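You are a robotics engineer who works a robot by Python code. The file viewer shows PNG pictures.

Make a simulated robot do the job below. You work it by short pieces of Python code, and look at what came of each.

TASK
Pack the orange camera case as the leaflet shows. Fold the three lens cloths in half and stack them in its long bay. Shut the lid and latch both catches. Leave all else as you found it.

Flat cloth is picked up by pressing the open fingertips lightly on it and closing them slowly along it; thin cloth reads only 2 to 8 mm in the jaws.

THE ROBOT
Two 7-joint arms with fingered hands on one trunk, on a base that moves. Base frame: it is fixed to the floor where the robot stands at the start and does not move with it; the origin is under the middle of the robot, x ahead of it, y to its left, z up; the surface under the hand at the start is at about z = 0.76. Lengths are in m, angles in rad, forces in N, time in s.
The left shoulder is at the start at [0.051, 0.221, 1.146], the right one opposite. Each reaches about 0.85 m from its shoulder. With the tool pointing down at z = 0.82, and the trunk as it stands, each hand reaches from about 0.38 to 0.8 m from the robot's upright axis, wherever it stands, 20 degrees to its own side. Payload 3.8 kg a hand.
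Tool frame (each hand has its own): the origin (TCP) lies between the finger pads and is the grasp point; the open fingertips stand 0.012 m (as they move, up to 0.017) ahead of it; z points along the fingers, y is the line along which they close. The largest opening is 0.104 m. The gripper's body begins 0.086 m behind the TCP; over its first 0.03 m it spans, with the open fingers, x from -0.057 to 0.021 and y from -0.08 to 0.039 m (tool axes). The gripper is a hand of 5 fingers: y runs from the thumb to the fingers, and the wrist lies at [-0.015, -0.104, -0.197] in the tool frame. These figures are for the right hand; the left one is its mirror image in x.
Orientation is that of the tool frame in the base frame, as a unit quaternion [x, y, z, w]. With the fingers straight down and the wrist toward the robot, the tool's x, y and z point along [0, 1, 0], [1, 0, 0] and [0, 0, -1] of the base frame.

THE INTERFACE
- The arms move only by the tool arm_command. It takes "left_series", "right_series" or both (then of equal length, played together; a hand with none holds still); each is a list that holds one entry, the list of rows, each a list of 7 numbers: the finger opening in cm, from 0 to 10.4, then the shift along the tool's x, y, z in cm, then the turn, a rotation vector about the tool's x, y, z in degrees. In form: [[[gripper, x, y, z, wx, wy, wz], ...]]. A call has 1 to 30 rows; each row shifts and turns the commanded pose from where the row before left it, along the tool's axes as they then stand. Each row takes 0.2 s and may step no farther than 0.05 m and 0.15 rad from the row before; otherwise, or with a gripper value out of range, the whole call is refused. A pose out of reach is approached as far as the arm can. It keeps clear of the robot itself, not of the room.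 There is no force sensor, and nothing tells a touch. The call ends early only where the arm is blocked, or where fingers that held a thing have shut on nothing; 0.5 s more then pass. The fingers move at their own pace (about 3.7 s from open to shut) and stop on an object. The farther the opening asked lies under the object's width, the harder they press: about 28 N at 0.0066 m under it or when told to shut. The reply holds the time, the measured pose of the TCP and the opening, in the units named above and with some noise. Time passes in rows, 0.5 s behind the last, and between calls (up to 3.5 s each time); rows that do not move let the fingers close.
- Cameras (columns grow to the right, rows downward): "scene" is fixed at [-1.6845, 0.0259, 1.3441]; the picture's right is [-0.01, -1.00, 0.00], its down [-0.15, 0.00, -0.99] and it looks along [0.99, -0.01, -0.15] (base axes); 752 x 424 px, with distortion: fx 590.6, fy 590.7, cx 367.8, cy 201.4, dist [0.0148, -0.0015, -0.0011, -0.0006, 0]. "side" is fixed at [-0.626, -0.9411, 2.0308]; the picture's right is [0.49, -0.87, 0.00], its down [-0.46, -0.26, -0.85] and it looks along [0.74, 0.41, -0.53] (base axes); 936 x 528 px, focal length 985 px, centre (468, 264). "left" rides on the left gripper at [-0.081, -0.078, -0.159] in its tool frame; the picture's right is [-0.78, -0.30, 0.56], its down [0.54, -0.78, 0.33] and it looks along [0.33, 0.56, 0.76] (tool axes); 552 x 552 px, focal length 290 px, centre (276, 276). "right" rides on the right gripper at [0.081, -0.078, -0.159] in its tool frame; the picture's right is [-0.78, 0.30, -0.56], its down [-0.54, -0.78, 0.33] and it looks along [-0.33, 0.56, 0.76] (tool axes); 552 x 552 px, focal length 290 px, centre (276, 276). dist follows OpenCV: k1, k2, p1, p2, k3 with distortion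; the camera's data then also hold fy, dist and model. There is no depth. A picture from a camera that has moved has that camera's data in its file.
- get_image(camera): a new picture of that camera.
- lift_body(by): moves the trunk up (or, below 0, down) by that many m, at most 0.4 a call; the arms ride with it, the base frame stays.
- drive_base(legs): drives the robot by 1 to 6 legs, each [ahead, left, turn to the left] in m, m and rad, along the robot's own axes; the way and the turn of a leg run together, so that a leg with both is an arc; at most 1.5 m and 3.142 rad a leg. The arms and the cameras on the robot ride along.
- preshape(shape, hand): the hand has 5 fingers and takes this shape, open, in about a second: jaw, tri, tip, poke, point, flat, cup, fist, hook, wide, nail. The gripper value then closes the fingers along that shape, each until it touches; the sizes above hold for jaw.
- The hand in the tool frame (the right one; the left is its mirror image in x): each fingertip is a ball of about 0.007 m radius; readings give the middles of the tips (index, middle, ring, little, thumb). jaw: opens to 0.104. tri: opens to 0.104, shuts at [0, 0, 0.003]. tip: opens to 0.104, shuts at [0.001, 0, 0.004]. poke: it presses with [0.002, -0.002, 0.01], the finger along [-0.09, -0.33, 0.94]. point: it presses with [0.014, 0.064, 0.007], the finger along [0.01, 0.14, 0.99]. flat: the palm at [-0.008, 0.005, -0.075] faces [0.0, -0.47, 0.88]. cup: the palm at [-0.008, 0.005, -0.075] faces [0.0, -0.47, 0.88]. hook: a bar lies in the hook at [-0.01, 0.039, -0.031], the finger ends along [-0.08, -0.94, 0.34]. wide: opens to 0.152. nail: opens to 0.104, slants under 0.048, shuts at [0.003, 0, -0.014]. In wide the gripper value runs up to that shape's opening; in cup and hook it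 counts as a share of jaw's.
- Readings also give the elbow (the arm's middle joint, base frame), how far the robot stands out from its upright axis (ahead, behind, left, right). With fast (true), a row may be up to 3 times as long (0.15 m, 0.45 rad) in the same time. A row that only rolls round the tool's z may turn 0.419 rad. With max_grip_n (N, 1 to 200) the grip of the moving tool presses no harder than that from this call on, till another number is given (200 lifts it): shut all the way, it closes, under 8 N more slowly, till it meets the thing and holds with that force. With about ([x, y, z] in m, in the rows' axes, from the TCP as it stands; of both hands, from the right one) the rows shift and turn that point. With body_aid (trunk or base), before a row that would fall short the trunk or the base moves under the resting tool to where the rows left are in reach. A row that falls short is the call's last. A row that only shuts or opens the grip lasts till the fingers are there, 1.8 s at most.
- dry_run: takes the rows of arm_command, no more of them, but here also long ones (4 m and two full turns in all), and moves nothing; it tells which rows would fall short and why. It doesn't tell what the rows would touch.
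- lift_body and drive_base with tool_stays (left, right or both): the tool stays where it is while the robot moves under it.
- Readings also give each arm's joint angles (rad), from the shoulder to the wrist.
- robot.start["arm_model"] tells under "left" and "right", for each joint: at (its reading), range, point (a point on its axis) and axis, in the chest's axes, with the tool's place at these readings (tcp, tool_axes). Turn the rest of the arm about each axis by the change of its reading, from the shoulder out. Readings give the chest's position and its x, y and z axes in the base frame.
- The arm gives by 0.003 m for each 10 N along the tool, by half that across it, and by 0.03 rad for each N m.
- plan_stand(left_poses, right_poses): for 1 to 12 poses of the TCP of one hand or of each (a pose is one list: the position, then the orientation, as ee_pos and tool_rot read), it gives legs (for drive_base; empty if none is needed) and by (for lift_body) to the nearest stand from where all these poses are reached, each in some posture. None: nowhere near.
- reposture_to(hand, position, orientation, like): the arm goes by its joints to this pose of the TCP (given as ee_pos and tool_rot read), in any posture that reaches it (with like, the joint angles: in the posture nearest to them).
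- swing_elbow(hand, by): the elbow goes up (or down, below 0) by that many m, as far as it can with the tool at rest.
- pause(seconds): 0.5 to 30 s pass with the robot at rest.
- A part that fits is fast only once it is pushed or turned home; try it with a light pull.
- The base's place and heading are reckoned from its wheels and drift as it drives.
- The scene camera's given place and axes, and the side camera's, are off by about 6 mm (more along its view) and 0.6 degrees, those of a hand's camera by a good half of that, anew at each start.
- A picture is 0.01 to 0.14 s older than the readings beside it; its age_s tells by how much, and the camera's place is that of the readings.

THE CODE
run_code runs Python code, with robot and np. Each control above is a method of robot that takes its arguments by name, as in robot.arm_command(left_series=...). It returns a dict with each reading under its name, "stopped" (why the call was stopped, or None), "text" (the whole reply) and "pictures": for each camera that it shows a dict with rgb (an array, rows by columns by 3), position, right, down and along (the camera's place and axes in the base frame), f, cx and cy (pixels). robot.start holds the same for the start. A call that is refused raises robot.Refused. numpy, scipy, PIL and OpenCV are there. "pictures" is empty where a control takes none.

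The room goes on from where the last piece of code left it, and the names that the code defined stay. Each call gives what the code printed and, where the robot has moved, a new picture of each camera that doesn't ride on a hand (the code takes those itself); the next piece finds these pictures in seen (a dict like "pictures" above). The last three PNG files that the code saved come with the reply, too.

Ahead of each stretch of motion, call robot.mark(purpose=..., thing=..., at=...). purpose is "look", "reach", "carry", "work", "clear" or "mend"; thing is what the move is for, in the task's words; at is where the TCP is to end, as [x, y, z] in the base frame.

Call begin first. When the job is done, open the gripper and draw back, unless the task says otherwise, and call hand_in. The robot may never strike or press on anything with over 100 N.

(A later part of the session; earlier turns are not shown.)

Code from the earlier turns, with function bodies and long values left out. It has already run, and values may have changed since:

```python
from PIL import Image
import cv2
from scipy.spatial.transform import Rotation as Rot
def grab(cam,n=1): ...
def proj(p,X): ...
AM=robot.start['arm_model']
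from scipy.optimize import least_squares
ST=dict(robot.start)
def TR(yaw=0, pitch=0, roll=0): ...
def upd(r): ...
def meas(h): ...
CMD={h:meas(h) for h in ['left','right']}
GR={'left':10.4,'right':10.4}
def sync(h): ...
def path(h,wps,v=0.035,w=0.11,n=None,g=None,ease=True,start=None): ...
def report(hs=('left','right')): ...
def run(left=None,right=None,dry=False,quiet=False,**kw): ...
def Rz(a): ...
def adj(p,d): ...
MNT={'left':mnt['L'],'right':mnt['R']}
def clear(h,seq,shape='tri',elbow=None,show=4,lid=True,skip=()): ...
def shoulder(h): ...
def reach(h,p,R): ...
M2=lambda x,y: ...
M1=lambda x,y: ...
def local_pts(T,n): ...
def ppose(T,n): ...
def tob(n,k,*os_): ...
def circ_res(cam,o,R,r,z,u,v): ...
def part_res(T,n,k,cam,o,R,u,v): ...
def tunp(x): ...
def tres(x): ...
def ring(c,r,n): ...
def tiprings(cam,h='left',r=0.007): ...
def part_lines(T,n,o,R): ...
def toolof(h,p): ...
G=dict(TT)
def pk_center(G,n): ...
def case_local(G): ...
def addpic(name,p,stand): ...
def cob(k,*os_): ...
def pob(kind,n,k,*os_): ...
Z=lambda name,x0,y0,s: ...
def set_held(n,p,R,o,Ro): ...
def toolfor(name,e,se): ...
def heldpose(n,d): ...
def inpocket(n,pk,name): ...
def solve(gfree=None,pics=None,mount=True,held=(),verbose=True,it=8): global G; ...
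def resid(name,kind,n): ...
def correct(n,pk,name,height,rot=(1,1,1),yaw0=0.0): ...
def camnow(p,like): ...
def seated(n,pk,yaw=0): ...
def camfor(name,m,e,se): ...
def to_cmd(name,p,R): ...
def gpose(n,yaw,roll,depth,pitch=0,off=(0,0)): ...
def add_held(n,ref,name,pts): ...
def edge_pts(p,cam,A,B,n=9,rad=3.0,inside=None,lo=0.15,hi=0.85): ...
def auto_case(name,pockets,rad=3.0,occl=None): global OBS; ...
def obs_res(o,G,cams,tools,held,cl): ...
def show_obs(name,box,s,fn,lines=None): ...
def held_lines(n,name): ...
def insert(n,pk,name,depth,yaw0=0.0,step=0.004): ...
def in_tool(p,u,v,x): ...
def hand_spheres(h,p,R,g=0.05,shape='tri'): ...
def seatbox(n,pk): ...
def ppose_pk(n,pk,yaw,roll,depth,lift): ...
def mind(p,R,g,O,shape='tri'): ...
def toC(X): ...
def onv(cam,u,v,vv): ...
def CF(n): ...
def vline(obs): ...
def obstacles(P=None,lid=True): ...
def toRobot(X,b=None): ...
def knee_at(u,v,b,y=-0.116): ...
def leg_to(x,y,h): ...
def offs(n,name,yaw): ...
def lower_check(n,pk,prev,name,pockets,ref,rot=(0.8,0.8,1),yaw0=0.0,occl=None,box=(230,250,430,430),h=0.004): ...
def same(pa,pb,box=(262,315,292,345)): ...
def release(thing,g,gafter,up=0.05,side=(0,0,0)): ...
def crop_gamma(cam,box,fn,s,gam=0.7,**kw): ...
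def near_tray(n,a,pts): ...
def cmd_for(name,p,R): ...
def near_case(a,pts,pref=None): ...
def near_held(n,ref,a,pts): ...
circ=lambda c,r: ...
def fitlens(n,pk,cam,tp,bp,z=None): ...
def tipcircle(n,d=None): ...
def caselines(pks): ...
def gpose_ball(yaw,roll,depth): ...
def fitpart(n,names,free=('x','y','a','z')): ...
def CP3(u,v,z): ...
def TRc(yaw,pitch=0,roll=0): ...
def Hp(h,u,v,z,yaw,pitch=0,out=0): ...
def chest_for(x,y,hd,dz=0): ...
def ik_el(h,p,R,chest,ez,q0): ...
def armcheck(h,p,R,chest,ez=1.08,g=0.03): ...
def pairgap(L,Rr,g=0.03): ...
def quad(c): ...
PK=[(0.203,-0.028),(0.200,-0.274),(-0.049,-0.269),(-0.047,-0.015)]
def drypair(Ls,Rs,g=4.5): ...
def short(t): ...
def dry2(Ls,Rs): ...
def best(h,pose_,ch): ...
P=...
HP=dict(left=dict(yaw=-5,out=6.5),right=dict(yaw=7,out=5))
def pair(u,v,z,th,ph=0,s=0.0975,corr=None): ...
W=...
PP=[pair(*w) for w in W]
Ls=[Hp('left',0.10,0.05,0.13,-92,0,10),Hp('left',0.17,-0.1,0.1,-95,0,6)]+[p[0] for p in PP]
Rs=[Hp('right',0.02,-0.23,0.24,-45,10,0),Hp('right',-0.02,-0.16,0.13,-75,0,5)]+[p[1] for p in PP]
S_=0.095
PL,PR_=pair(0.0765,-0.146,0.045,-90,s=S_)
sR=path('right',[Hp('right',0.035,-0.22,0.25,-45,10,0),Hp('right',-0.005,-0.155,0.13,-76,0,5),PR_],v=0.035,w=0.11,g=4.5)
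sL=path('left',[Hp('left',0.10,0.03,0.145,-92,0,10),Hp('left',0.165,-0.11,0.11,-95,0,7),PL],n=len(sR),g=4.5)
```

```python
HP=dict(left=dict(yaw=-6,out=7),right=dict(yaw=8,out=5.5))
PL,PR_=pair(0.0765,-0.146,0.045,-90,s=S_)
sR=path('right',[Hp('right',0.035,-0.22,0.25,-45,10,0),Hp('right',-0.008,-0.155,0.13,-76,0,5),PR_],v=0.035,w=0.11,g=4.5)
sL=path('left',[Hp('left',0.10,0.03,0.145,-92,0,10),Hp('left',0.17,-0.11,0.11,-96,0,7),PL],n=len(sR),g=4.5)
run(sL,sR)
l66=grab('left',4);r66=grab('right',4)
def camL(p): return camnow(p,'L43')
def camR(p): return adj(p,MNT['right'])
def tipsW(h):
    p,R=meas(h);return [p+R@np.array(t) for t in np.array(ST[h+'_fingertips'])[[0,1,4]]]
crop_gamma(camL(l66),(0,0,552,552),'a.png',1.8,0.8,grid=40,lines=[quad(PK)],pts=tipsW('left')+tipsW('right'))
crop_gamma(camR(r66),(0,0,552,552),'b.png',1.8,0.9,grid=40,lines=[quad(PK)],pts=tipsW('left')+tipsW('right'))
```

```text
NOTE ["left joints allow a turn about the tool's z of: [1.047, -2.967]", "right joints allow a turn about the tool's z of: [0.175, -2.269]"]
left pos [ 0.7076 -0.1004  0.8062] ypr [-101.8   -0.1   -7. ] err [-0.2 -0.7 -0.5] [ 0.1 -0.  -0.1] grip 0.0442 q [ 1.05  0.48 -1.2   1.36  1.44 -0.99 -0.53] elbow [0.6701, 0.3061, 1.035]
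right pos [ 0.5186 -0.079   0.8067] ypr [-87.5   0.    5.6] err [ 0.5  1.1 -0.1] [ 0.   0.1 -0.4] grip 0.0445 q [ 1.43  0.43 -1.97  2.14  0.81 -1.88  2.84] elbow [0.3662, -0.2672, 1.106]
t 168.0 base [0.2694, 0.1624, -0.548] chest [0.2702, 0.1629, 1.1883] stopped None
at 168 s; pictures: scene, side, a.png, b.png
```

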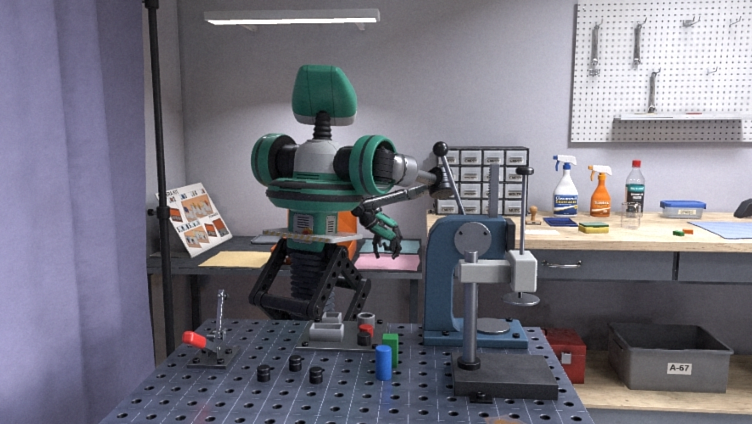

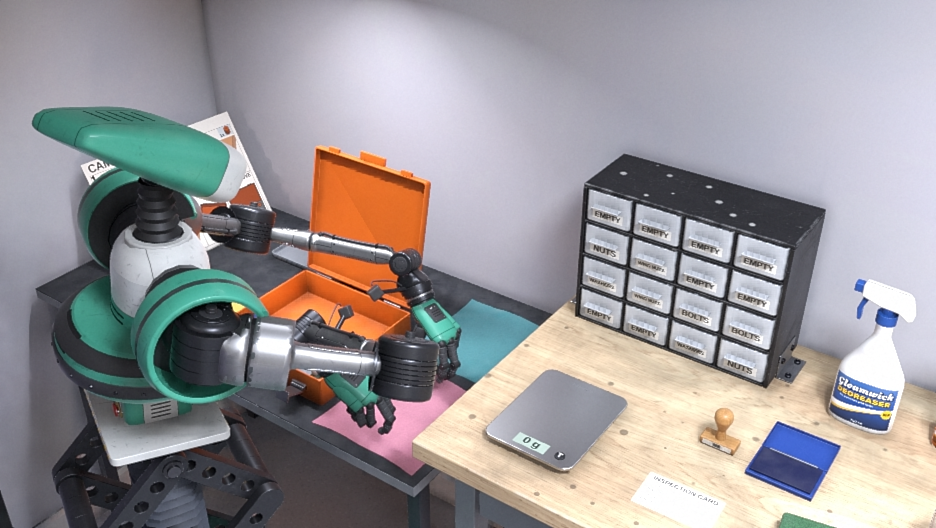

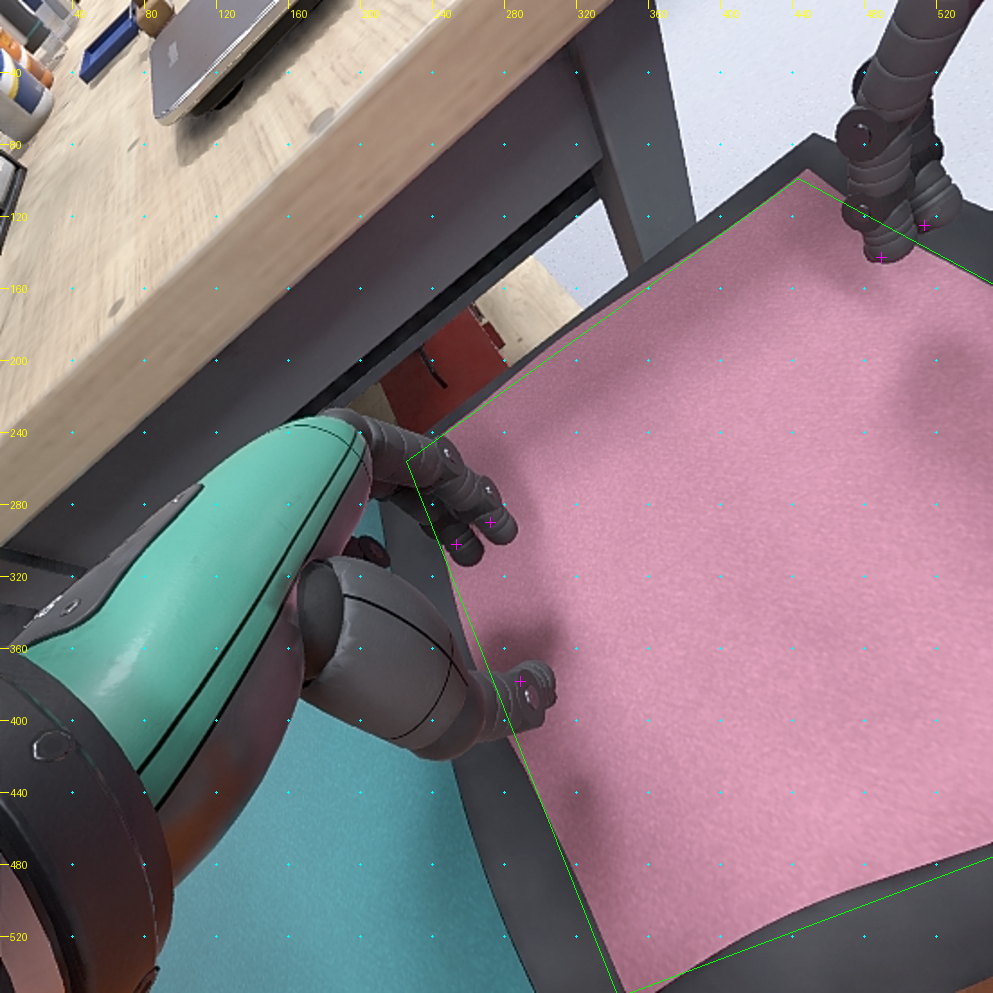

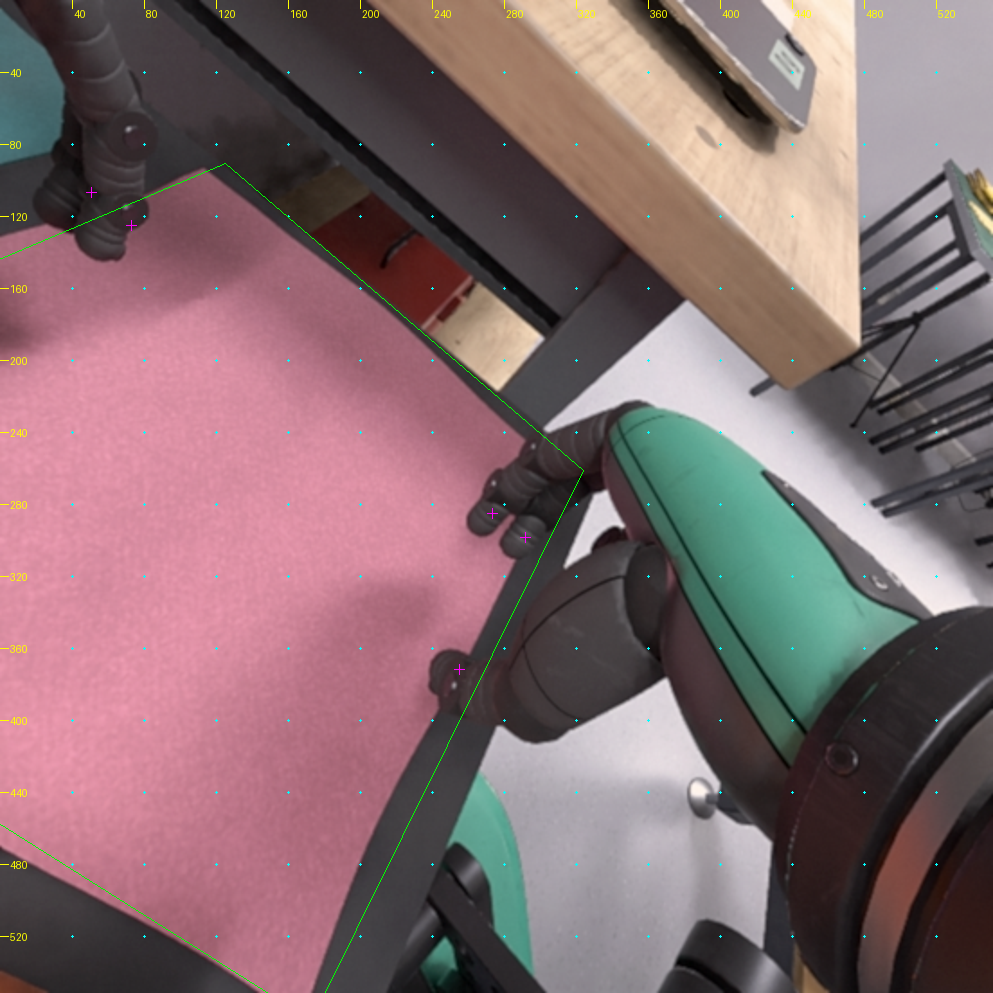

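```python
cl_=adj(l66,MNT['left']);cr_=adj(r66,MNT['right'])
crop_gamma(cl_,(235,265,325,405),'a.png',6,0.7,grid=10,pts=tipsW('left'))
crop_gamma(cr_,(227,265,317,405),'b.png',6,0.7,grid=10,pts=tipsW('right'))
print(ST['left_fingertips'],ST['right_fingertips'])
print([proj(cl_,t).round(1) for t in tipsW('left')],[proj(cr_,t).round(1) for t in tipsW('right')])
```

```text
[[-0.0089, 0.0297, 0.0037], [0.0089, 0.0299, 0.0036], [0.025, -0.0076, -0.0547], [0.0371, -0.0079, -0.0621], [0.0, -0.0311, 0.0031]] [[0.009, 0.03, 0.0037], [-0.0092, 0.0298, 0.0044], [-0.0248, -0.0071, -0.0547], [-0.0364, -0.0087, -0.0623], [0.0, -0.0313, 0.0034]]
[array([278.8, 294.7]), array([259.8, 307. ]), array([297.4, 383.1])] [array([273.7, 285.4]), array([292.1, 298.8]), array([255.1, 372.1])]
at 168 s; pictures: a.png, b.png
```

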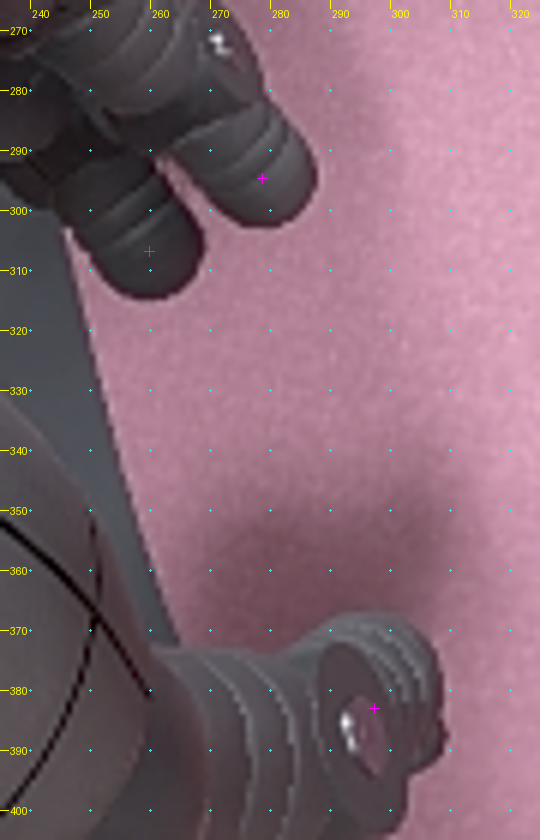

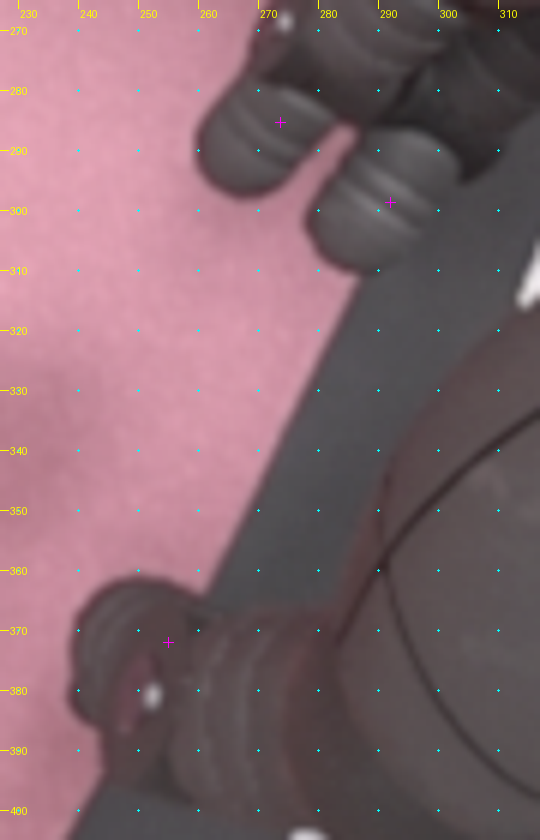

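```python
tg=[(269,289.7),(287,302.4),(250.4,377.1)];TW=tipsW('right');m0=np.zeros(6)
s=least_squares(lambda d:np.r_[np.concatenate([(proj(adj(r66,d),t)-g)/0.5 for t,g in zip(TW,tg)]),d/np.array([.006]*3+[.003]*3)],m0,x_scale=1e-3)
MNT['right']=s.x;print(s.x,s.fun[:6].round(1))
def camT(h,p): return adj(p,MNT[h])
def cmask(p,col):
    a=cv2.GaussianBlur(p['rgb'],(3,3),0).astype(float);r,g,b=a[...,0],a[...,1],a[...,2]
    if col=='pink': m=(r>1.2*g)&(b>1.04*g)&(r>70)
    elif col=='teal': m=(g>1.18*r)&(b>1.18*r)&(b>0.96*g)&(g>50)
    else: m=(r>1.5*b)&(g>1.3*b)&(g>0.68*r)&(r>70)
    m=cv2.morphologyEx(m.astype(np.uint8),cv2.MORPH_OPEN,np.ones((3,3),np.uint8))
    n,lab,st,_=cv2.connectedComponentsWithStats(m);return np.isin(lab,[i for i in range(1,n) if st[i,4]>400])
def ortho(cam,u0,u1,v0,v1,z=0.001,res=0.0005):
    us=np.arange(u1,u0,-res);vs=np.arange(v1,v0,-res);U,V=np.meshgrid(us,vs,indexing='ij')
    A=Rz(G['ca']);X=np.array([G['cx'],G['cy'],G['zt']])+np.stack([U,V,np.full(U.shape,z)],-1).reshape(-1,3)@A.T
    uv=np.array(proj(cam,X)).reshape(U.shape+(2,)).astype(np.float32)-0.5
    bad=((X-cam['position'])@cam['along']<0.02).reshape(U.shape);uv[bad]=-10
    return cv2.remap(cam['rgb'],uv[...,0],uv[...,1],cv2.INTER_LINEAR)
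def orthoshow(cams,u0,u1,v0,v1,fn,z=0.001,res=0.0005,pts=(),gam=0.8,step=0.02,lines=()):
    from PIL import ImageDraw
    ims=[]
    for cam in cams:
        im=Image.fromarray((255*(ortho(cam,u0,u1,v0,v1,z,res)/255.)**gam).astype(np.uint8));dr=ImageDraw.Draw(im);xy=lambda u,v:((v1-v)/res,(u1-u)/res)
        for u in np.arange(np.ceil(u0/step)*step,u1,step):
            dr.text((2,xy(u,0)[1]-5),'%d'%round(u*1000),fill=(255,255,0))
            for v in np.arange(np.ceil(v0/step)*step,v1,step): x,y=xy(u,v);dr.ellipse([x-1,y-1,x+1,y+1],fill=(0,255,255))
        for v in np.arange(np.ceil(v0/step)*step,v1,step): dr.text((xy(0,v)[0]-10,2),'%d'%round(v*1000),fill=(255,255,0))
        for q in pts: x,y=xy(q[0],q[1]);dr.line([x-5,y,x+5,y],fill=(0,255,0));dr.line([x,y-5,x,y+5],fill=(0,255,0))
        for L_ in lines: dr.line([xy(*q[:2]) for q in L_],fill=(0,255,0))
        ims.append(im)
    M=Image.new('RGB',(sum(i.width for i in ims),ims[0].height));x=0
    for i in ims: M.paste(i,(x,0));x+=i.width
    M.save(fn)
orthoshow([camT('left',l66),camT('right',r66)],-0.08,0.24,-0.3,0.01,'a.png',z=0.004,pts=[toC(t) for t in tipsW('left')+tipsW('right')])
```

```text
[ 0.0001  0.0049  0.0024  0.0033 -0.0012 -0.0013] [-0.2 -0.4  0.9  0.5 -0.4 -0.1]
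at 168 s; pictures: a.png
```

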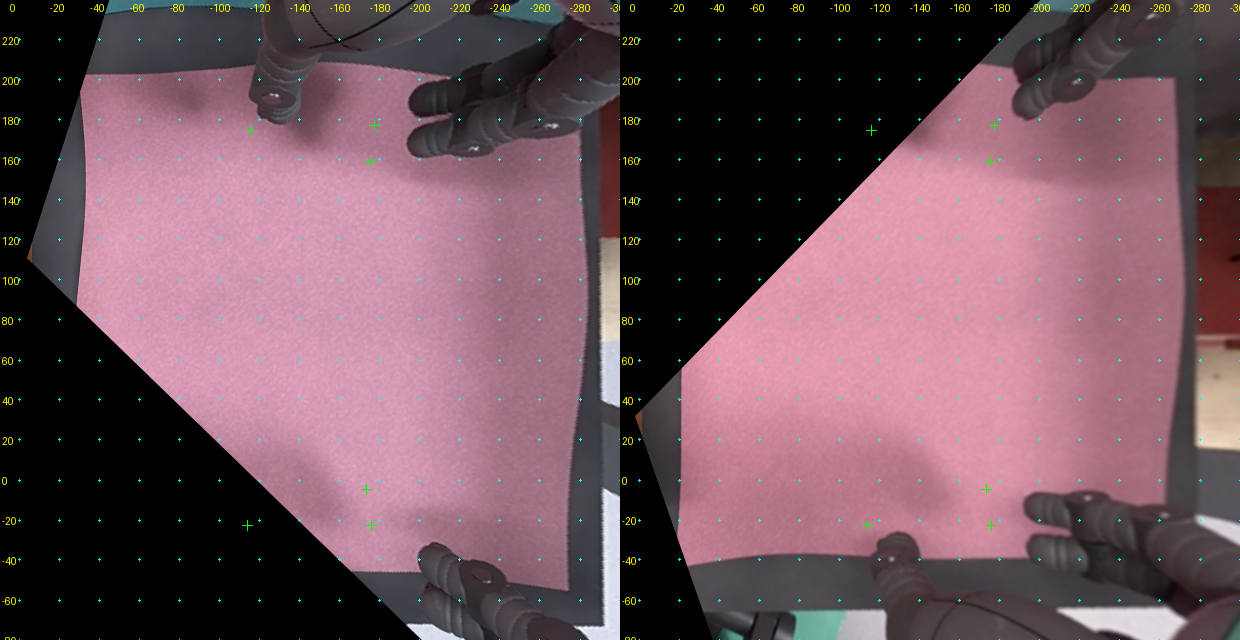

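```python
def zerr(): return {h:round((meas(h)[0][2]-CMD[h][0][2])*1000,1) for h in ('left','right')}
def shiftC(h,du,dv,dz): return CMD[h][0]+Rz(G['ca'])@np.array([du,dv,dz]),CMD[h][1]
print(zerr())
tl=shiftC('left',0.006,-0.008,-0.045+0.012);tr=shiftC('right',0.007,0.0025,-0.045+0.009)
sL=path('left',[(tl[0]+[0,0,0.012],tl[1]),tl],n=5,g=4.5);sR=path('right',[(tr[0]+[0,0,0.012],tr[1]),tr],n=5,g=4.5)
run(sL,sR);print(zerr());print(ST['left_fingertips'],ST['right_fingertips'])
l67=grab('left',4);r67=grab('right',4)
crop_gamma(camT('left',l67),(200,250,360,420),'a.png',5,0.9,pts=tipsW('left'))
crop_gamma(camT('right',r67),(192,250,352,420),'b.png',5,1.0,pts=tipsW('right'))
```

```text
{'left': np.float64(-0.5), 'right': np.float64(-0.1)}
NOTE ["left joints allow a turn about the tool's z of: [0.698, -2.793]", "right joints allow a turn about the tool's z of: [0.349, -2.269]"]
left pos [ 0.7133 -0.1087  0.7729] ypr [-101.8   -0.1   -7. ] err [ 0.3 -0.4 -0.8] [ 0.1 -0.  -0.1] grip 0.0442 q [ 1.02  0.41 -1.2   1.23  1.45 -0.95 -0.62] elbow [0.6611, 0.2901, 1.0239]
right pos [ 0.5257 -0.0775  0.771 ] ypr [-87.9  -0.    5.5] err [0.4 0.8 0.2] [0. 0. 0.] grip 0.0445 q [ 1.36  0.39 -2.    2.04  0.75 -1.83  2.84] elbow [0.37, -0.2571, 1.0871]
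t 169.4 base [0.2694, 0.1624, -0.548] chest [0.2703, 0.1629, 1.1883] stopped None
{'left': np.float64(-0.8), 'right': np.float64(0.2)}
[[-0.0089, 0.0297, 0.0037], [0.0089, 0.0299, 0.0036], [0.025, -0.0076, -0.0547], [0.0371, -0.0079, -0.0621], [0.0, -0.0311, 0.0031]] [[0.009, 0.03, 0.0037], [-0.0093, 0.0285, 0.0027], [-0.0248, -0.0071, -0.0547], [-0.0364, -0.0087, -0.0623], [0.0, -0.0313, 0.0034]]
at 169 s; pictures: scene, side, a.png, b.png
```

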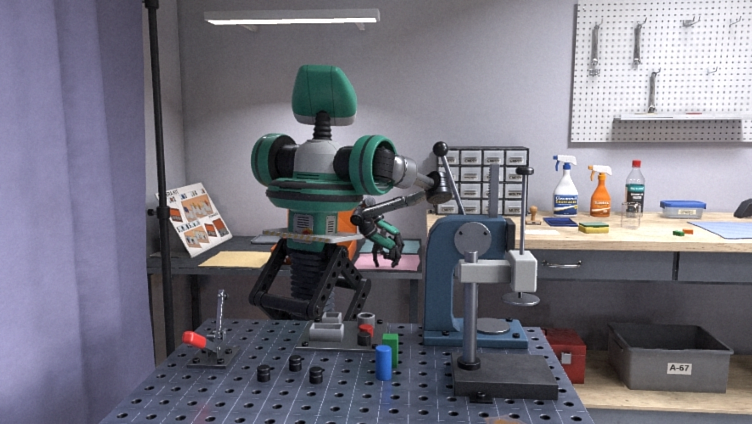

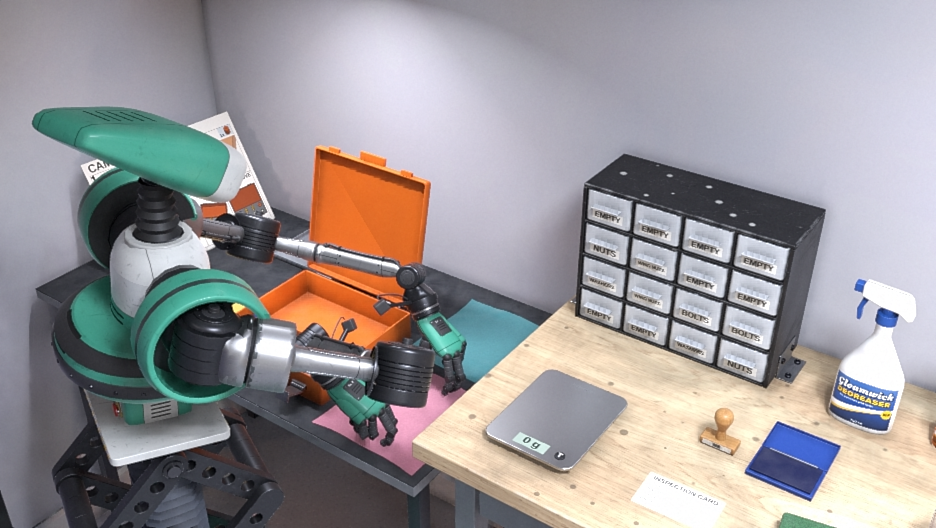

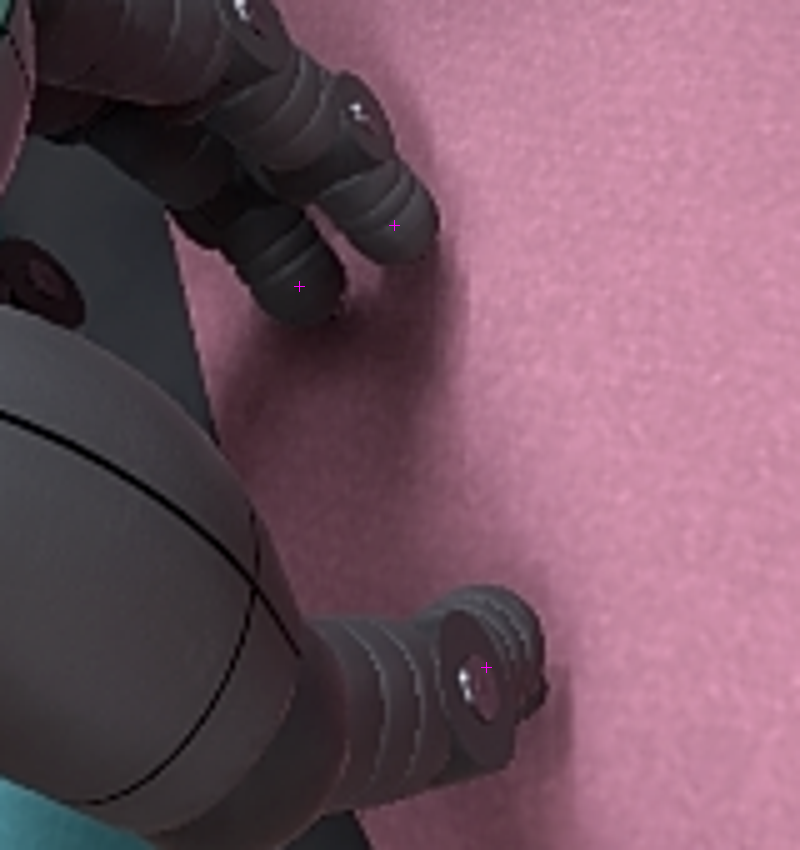

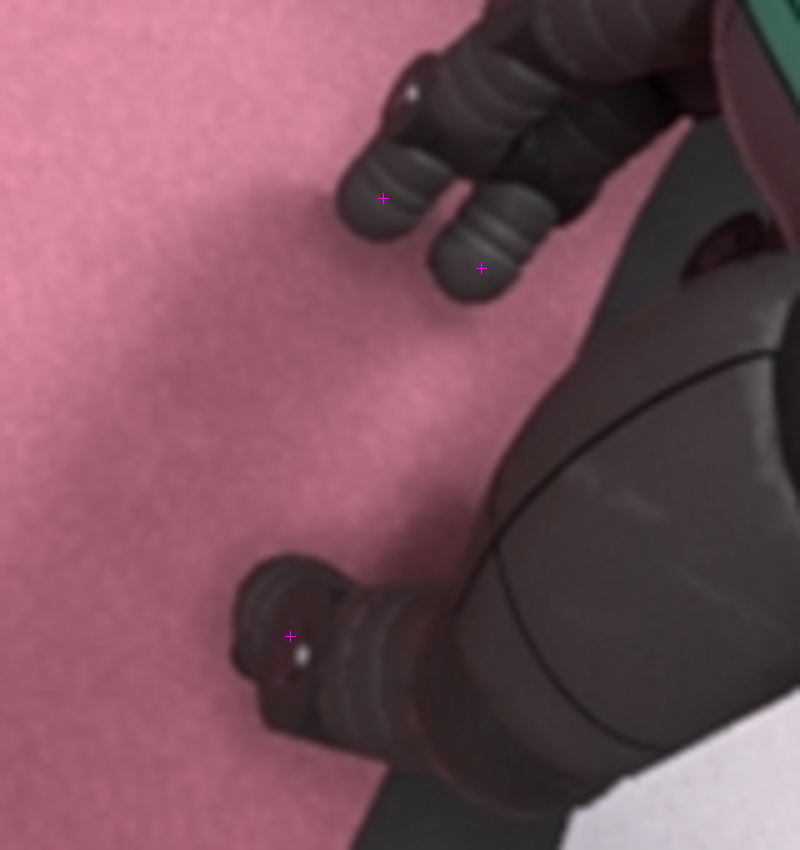

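```python
tl=shiftC('left',0,0,-0.003);tr=shiftC('right',0,0,-0.003)
run([tl+(4.5,)],[tr+(4.5,)]);print(zerr());print(ST['left_fingertips'],ST['right_fingertips'])
l68=grab('left',4);r68=grab('right',4)
crop_gamma(camT('left',l68),(200,250,360,420),'a.png',5,0.9,pts=tipsW('left'))
crop_gamma(camT('right',r68),(192,250,352,420),'b.png',5,1.0,pts=tipsW('right'))
```

```text
NOTE ["left joints allow a turn about the tool's z of: [0.698, -2.793]", "right joints allow a turn about the tool's z of: [0.349, -2.269]"]
left pos [ 0.713  -0.109   0.7719] ypr [-101.7    0.1   -6.9] err [ 0.  -0.7  1.2] [-0.2  0.1 -0.2] grip 0.0442 q [ 1.02  0.4  -1.2   1.23  1.45 -0.95 -0.62] elbow [0.6602, 0.29, 1.0231]
right pos [ 0.5252 -0.0777  0.7706] ypr [-88.1   0.2   5.5] err [-0.1  0.6  2.8] [-0.2 -0.   0.1] grip 0.0449 q [ 1.36  0.39 -2.    2.03  0.75 -1.83  2.84] elbow [0.3699, -0.2559, 1.0871]
t 170.1 base [0.2694, 0.1623, -0.548] chest [0.2697, 0.1633, 1.1884] stopped None
{'left': np.float64(1.2), 'right': np.float64(2.8)}
[[-0.0089, 0.0297, 0.0037], [0.0094, 0.0291, 0.0037], [0.025, -0.0076, -0.0547], [0.0371, -0.0079, -0.0621], [0.0, -0.0311, 0.0031]] [[0.009, 0.03, 0.0037], [-0.0093, 0.0285, 0.0027], [-0.0248, -0.0071, -0.0547], [-0.0359, -0.0086, -0.0608], [0.0, -0.0313, 0.0034]]
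at 170 s; pictures: scene, side, a.png, b.png
```

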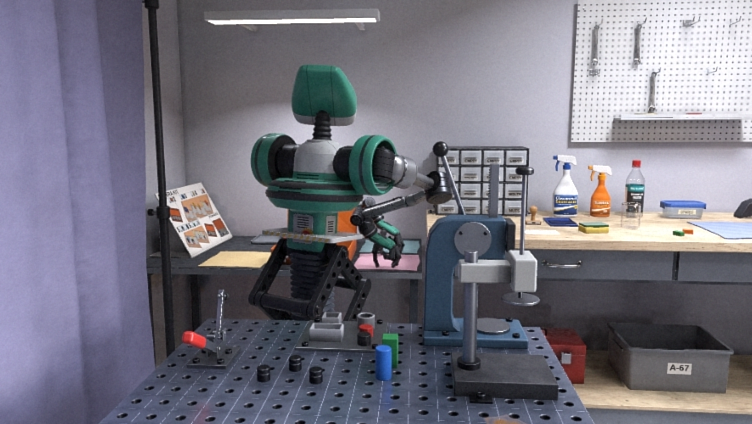

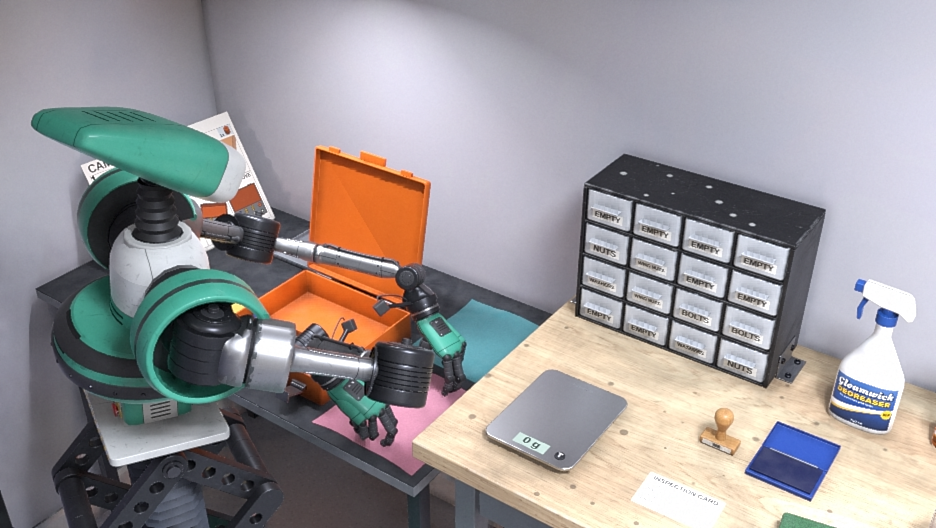

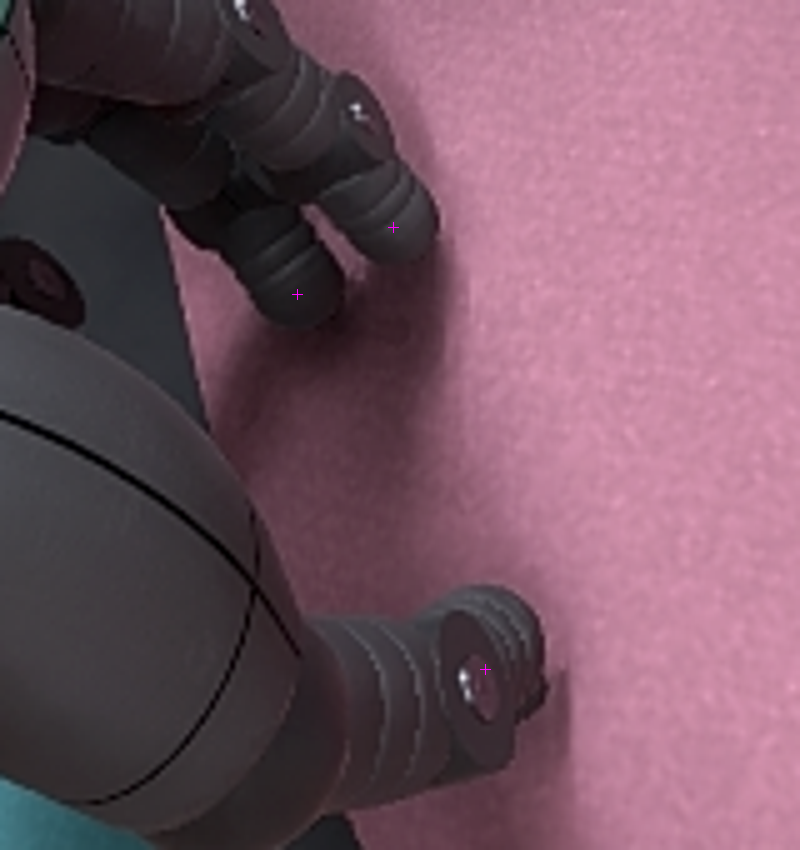

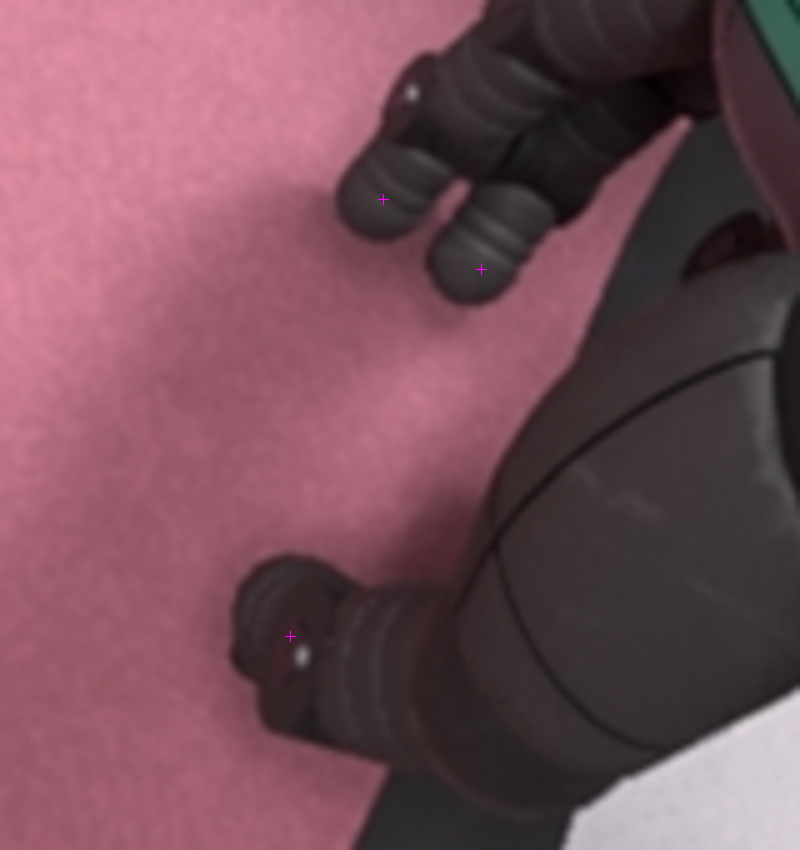

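```python
BASEP={h:(CMD[h][0].copy(),CMD[h][1].copy()) for h in ('left','right')}
def pinchpose(h,g,D,dz=0,base=None):
    """tilt so the thumb tip sinks D below the finger tips, which keep their height"""
    p,R=(base or BASEP)[h];span=max(g/100+0.016,0.024);a=D/span
    Rn=R@Rot.from_euler('x',-a).as_matrix();c=np.array([0,0,0.0035])
    return p+R@c-Rn@c+[0,0,-D/2+dz],Rn,g
DD=dict(left=0.0014,right=0.0009);DZ=dict(left=0.0005,right=0.0012)
robot.mark(purpose='work',thing='pink lens cloth',at=BASEP['left'][0].tolist())
gs=[4.5,4.0,3.5,3.0]
run([pinchpose('left',g,DD['left'],DZ['left']) for g in gs],[pinchpose('right',g,DD['right'],DZ['right']) for g in gs],max_grip_n=20)
print(ST['left_fingertips'],ST['right_fingertips'])
l69=grab('left',4);r69=grab('right',4)
crop_gamma(camT('left',l69),(0,0,552,552),'a.png',1.8,0.9,lines=[quad(PK)])
crop_gamma(camT('right',r69),(0,0,552,552),'b.png',1.8,1.0,lines=[quad(PK)])
```

```text
NOTE ["left joints allow a turn about the tool's z of: [0.698, -2.793]", "right joints allow a turn about the tool's z of: [0.349, -2.269]", 'stopped in row 4 (right hand): the held thing left the tool; the commanded pose is now the measured one']
STOPPED stopped in row 4 (right hand): the held thing left the tool; the commanded pose is now the measured one
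left pos [ 0.7125 -0.1083  0.7705] ypr [-101.6    1.4   -7.2] err [-0.5 -0.2 -0. ] [ 0.3 -0.2 -0.1] grip 0.0269 q [ 1.    0.42 -1.18  1.24  1.46 -0.93 -0.64] elbow [0.6589, 0.294, 1.0201]
right pos [ 0.5257 -0.0771  0.7701] ypr [-88.1   0.8   5.5] err [0.4 1.2 1.6] [ 0.3 -0.   0.1] grip 0.0238 q [ 1.37  0.37 -2.02  2.03  0.76 -1.83  2.85] elbow [0.3741, -0.254, 1.089]
t 171.3 base [0.2695, 0.1624, -0.548] chest [0.2701, 0.1633, 1.1879] stopped stopped in row 4 (right hand): the held thing left the tool; the commanded pose is now the measured one
[[-0.009, 0.0212, 0.0036], [0.0092, 0.019, 0.0037], [0.0246, -0.0063, -0.0574], [0.0351, -0.0085, -0.0626], [0.0003, -0.0201, 0.0018]] [[0.0089, 0.0224, 0.0042], [-0.0081, 0.0188, 0.0034], [-0.025, -0.0063, -0.0557], [-0.0363, -0.0072, -0.0628], [0.0009, -0.0198, 0.0031]]
at 171 s; pictures: scene, side, a.png, b.png
```

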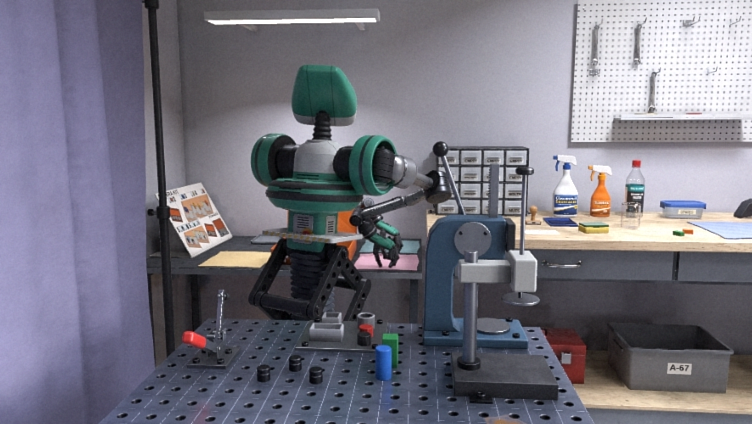

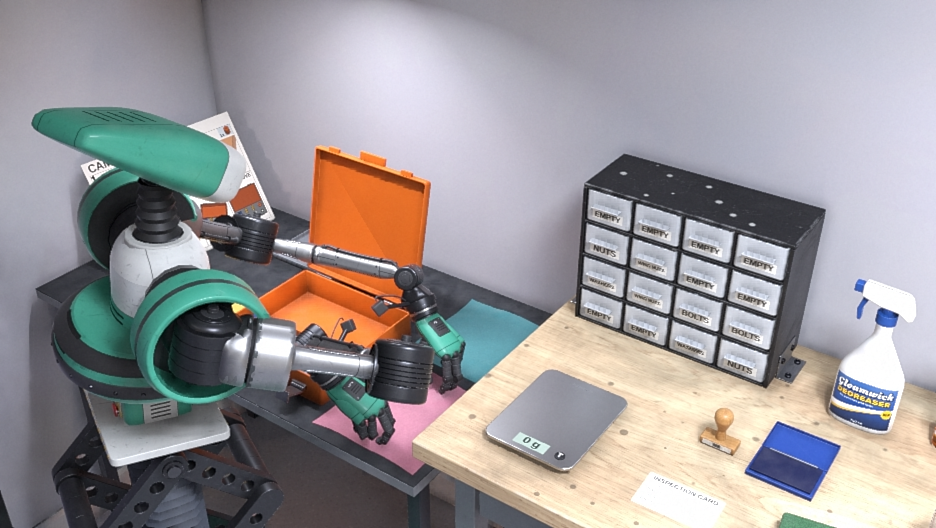

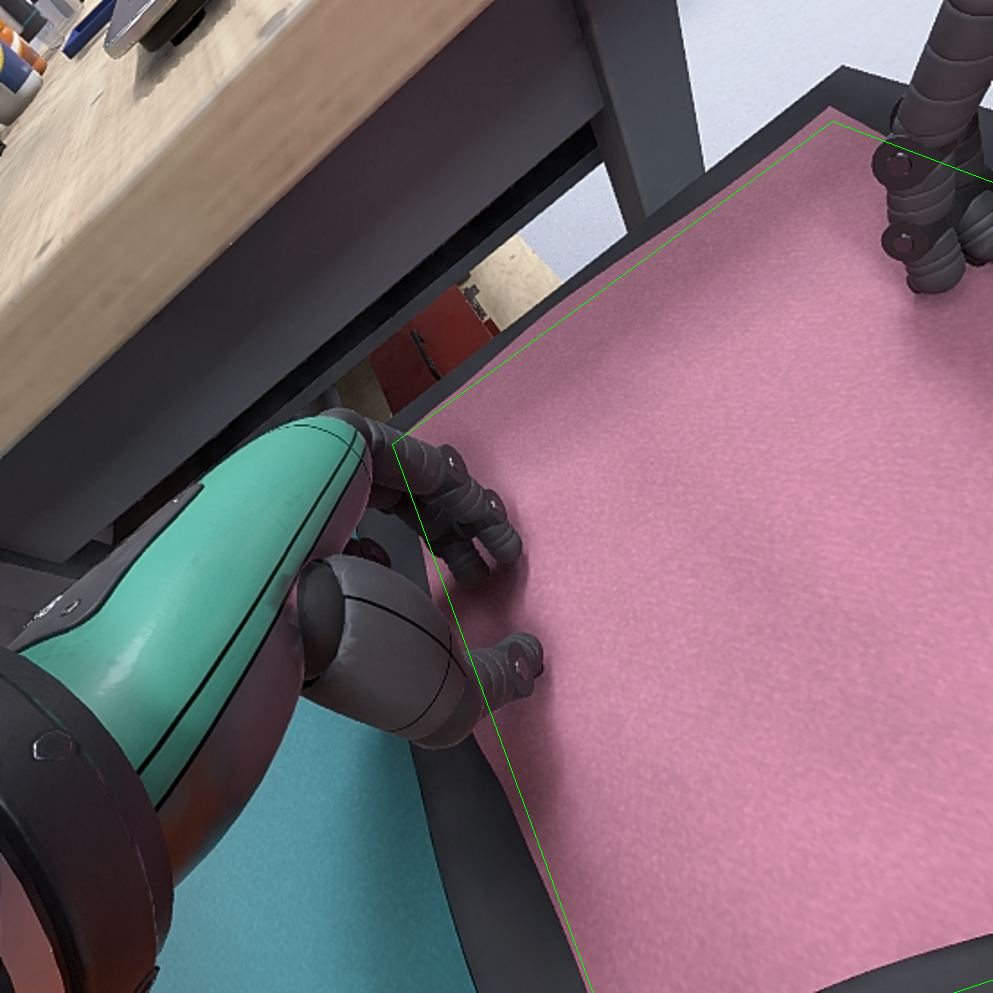

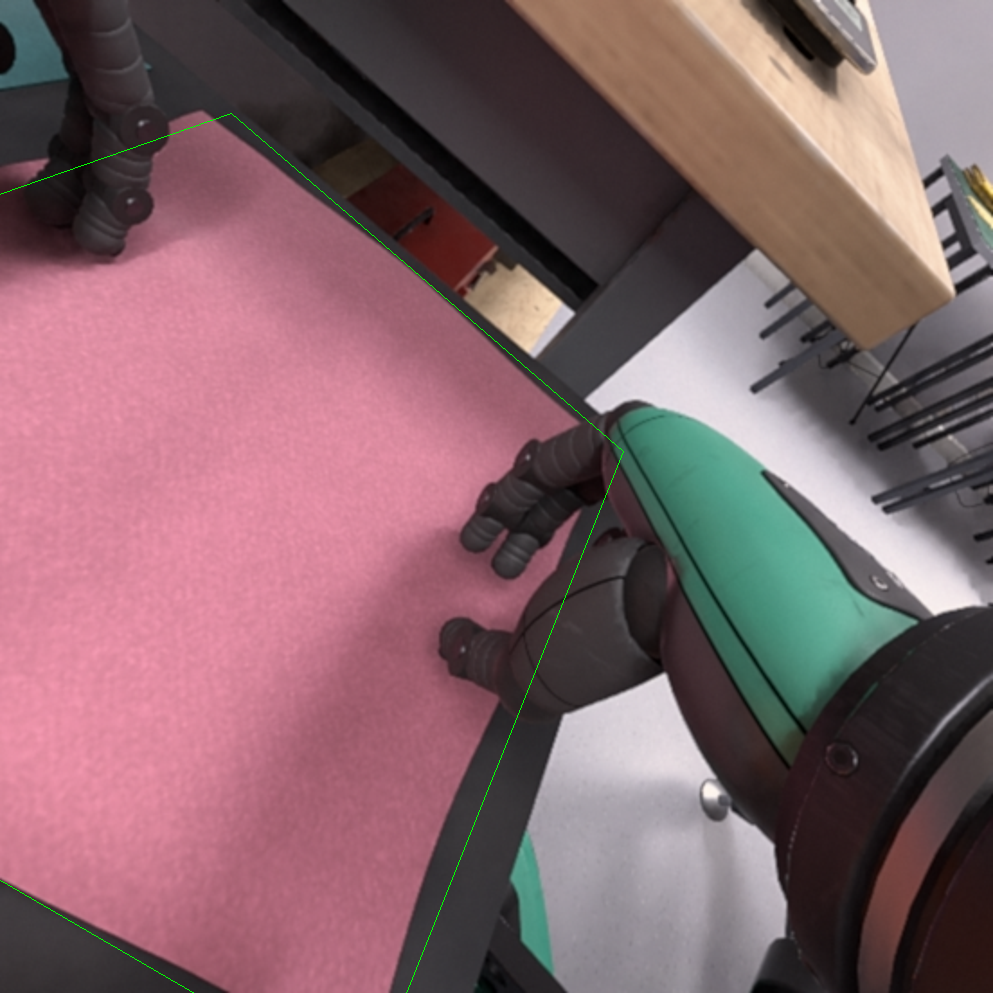

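```python
sync('left');sync('right')
orthoshow([camT('left',l68),camT('left',l69)],-0.08,0.24,-0.3,0.01,'a.png',z=0.005,gam=1.0)
orthoshow([camT('right',r68),camT('right',r69)],-0.08,0.24,-0.3,0.01,'b.png',z=0.003,gam=1.0)
crop_gamma(camT('left',l69),(200,250,360,420),'c.png',5,1.0)
```

```text
at 171 s; pictures: a.png, b.png, c.png
```

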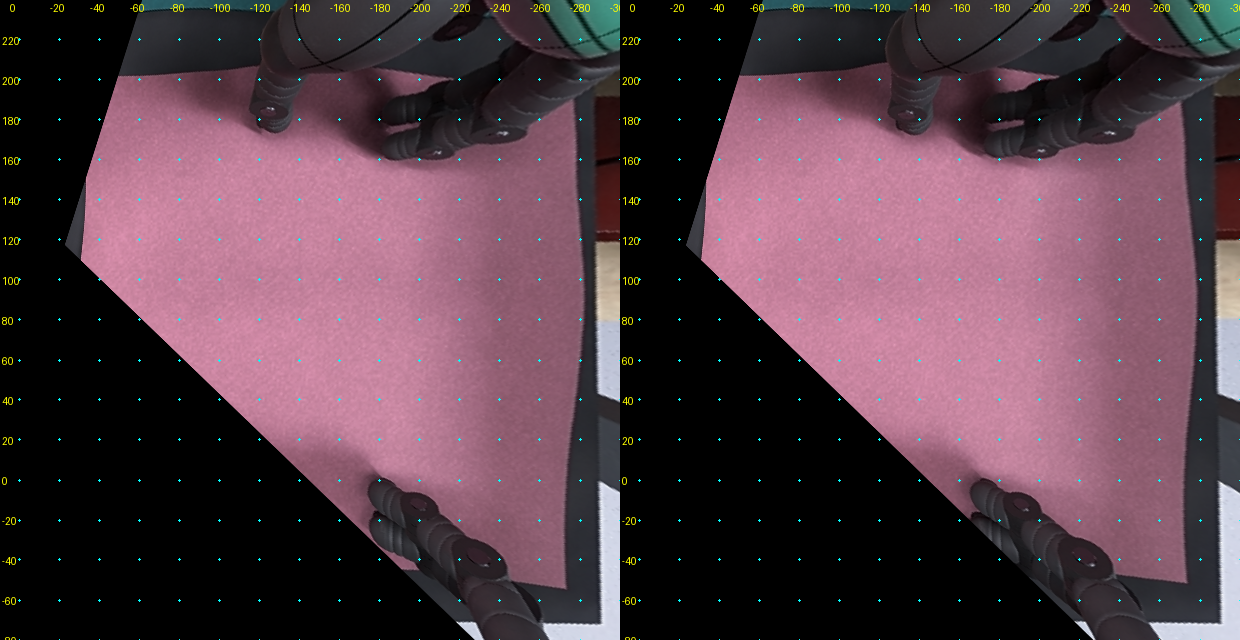

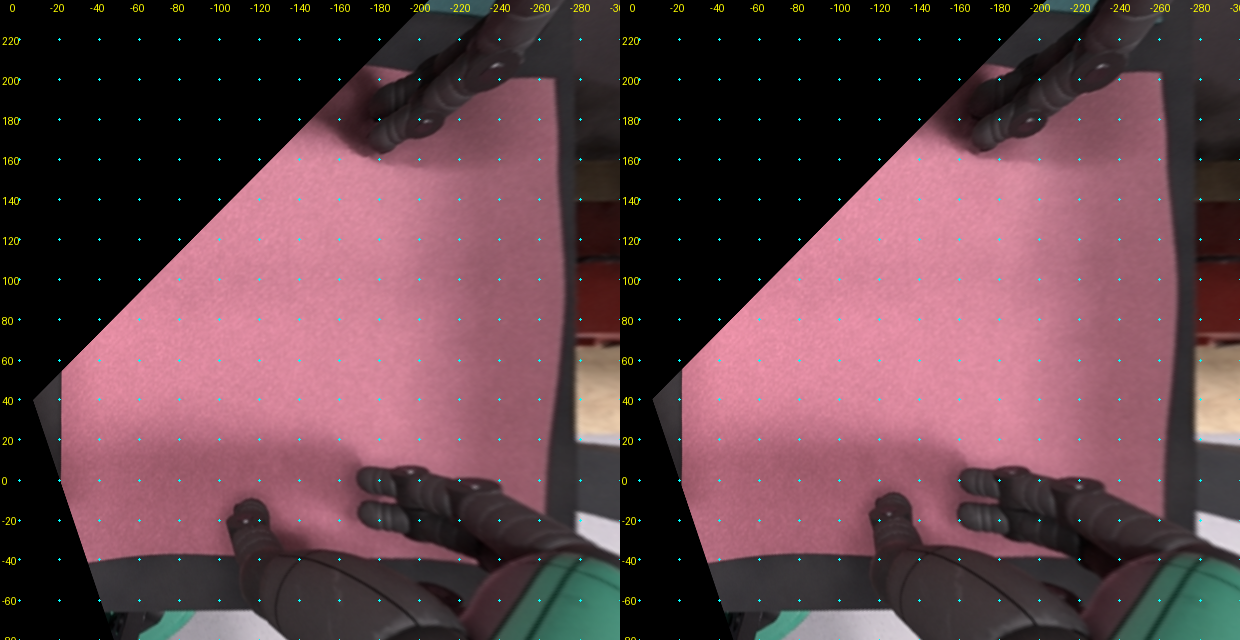

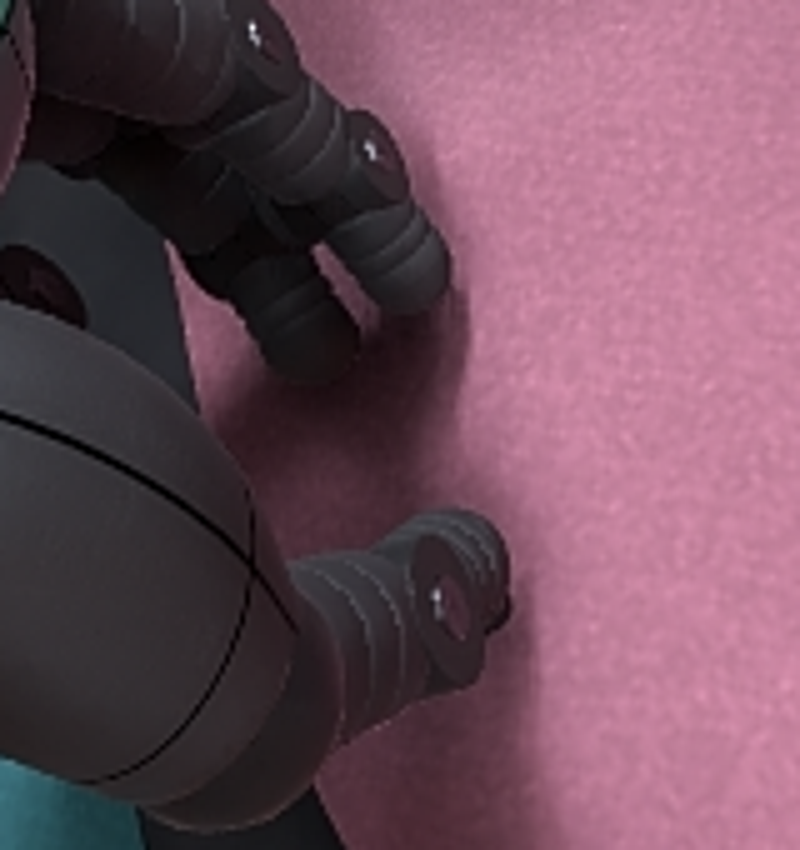

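```python
from PIL import ImageDraw
def flow(camA,camB,box,z,fn,res=0.0005,step=24,win=20,srch=30,thr=0.35):
    A=ortho(camA,*box,z=z,res=res);B=ortho(camB,*box,z=z,res=res)
    hp=lambda I:(lambda g:cv2.GaussianBlur(g,(0,0),0.8)-cv2.GaussianBlur(g,(0,0),4))(np.log(I.astype(np.float32).mean(2)+5))
    a,b=hp(A),hp(B);im=Image.fromarray(B).resize((B.shape[1]*3//2,B.shape[0]*3//2));dr=ImageDraw.Draw(im)
    for y in range(win+srch,a.shape[0]-win-srch,step):
        for x in range(win+srch,a.shape[1]-win-srch,step):
            t=a[y-win:y+win,x-win:x+win]
            if t.std()>0.03 or t.std()<1e-4: continue
            r=cv2.matchTemplate(np.clip(b[y-win-srch:y+win+srch,x-win-srch:x+win+srch],-0.04,0.04),t,cv2.TM_CCOEFF_NORMED);i=np.unravel_index(r.argmax(),r.shape)
            if r.max()>thr:
                dx,dy=i[1]-srch,i[0]-srch;dr.line([x*1.5,y*1.5,(x+dx)*1.5,(y+dy)*1.5],fill=(0,0,0),width=2);dr.ellipse([x*1.5-2,y*1.5-2,x*1.5+2,y*1.5+2],fill=(0,255,0))
    im.save(fn)
flow(camT('left',l68),camT('left',l69),(-0.08,0.24,-0.3,0.01),0.005,'a.png')
flow(camT('right',r68),camT('right',r69),(-0.08,0.24,-0.3,0.01),0.003,'b.png',thr=0.3)
crop_gamma(camT('left',l69),(470,60,552,180),'c.png',9,0.7)
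```

```text
at 171 s; pictures: a.png, b.png, c.png
```

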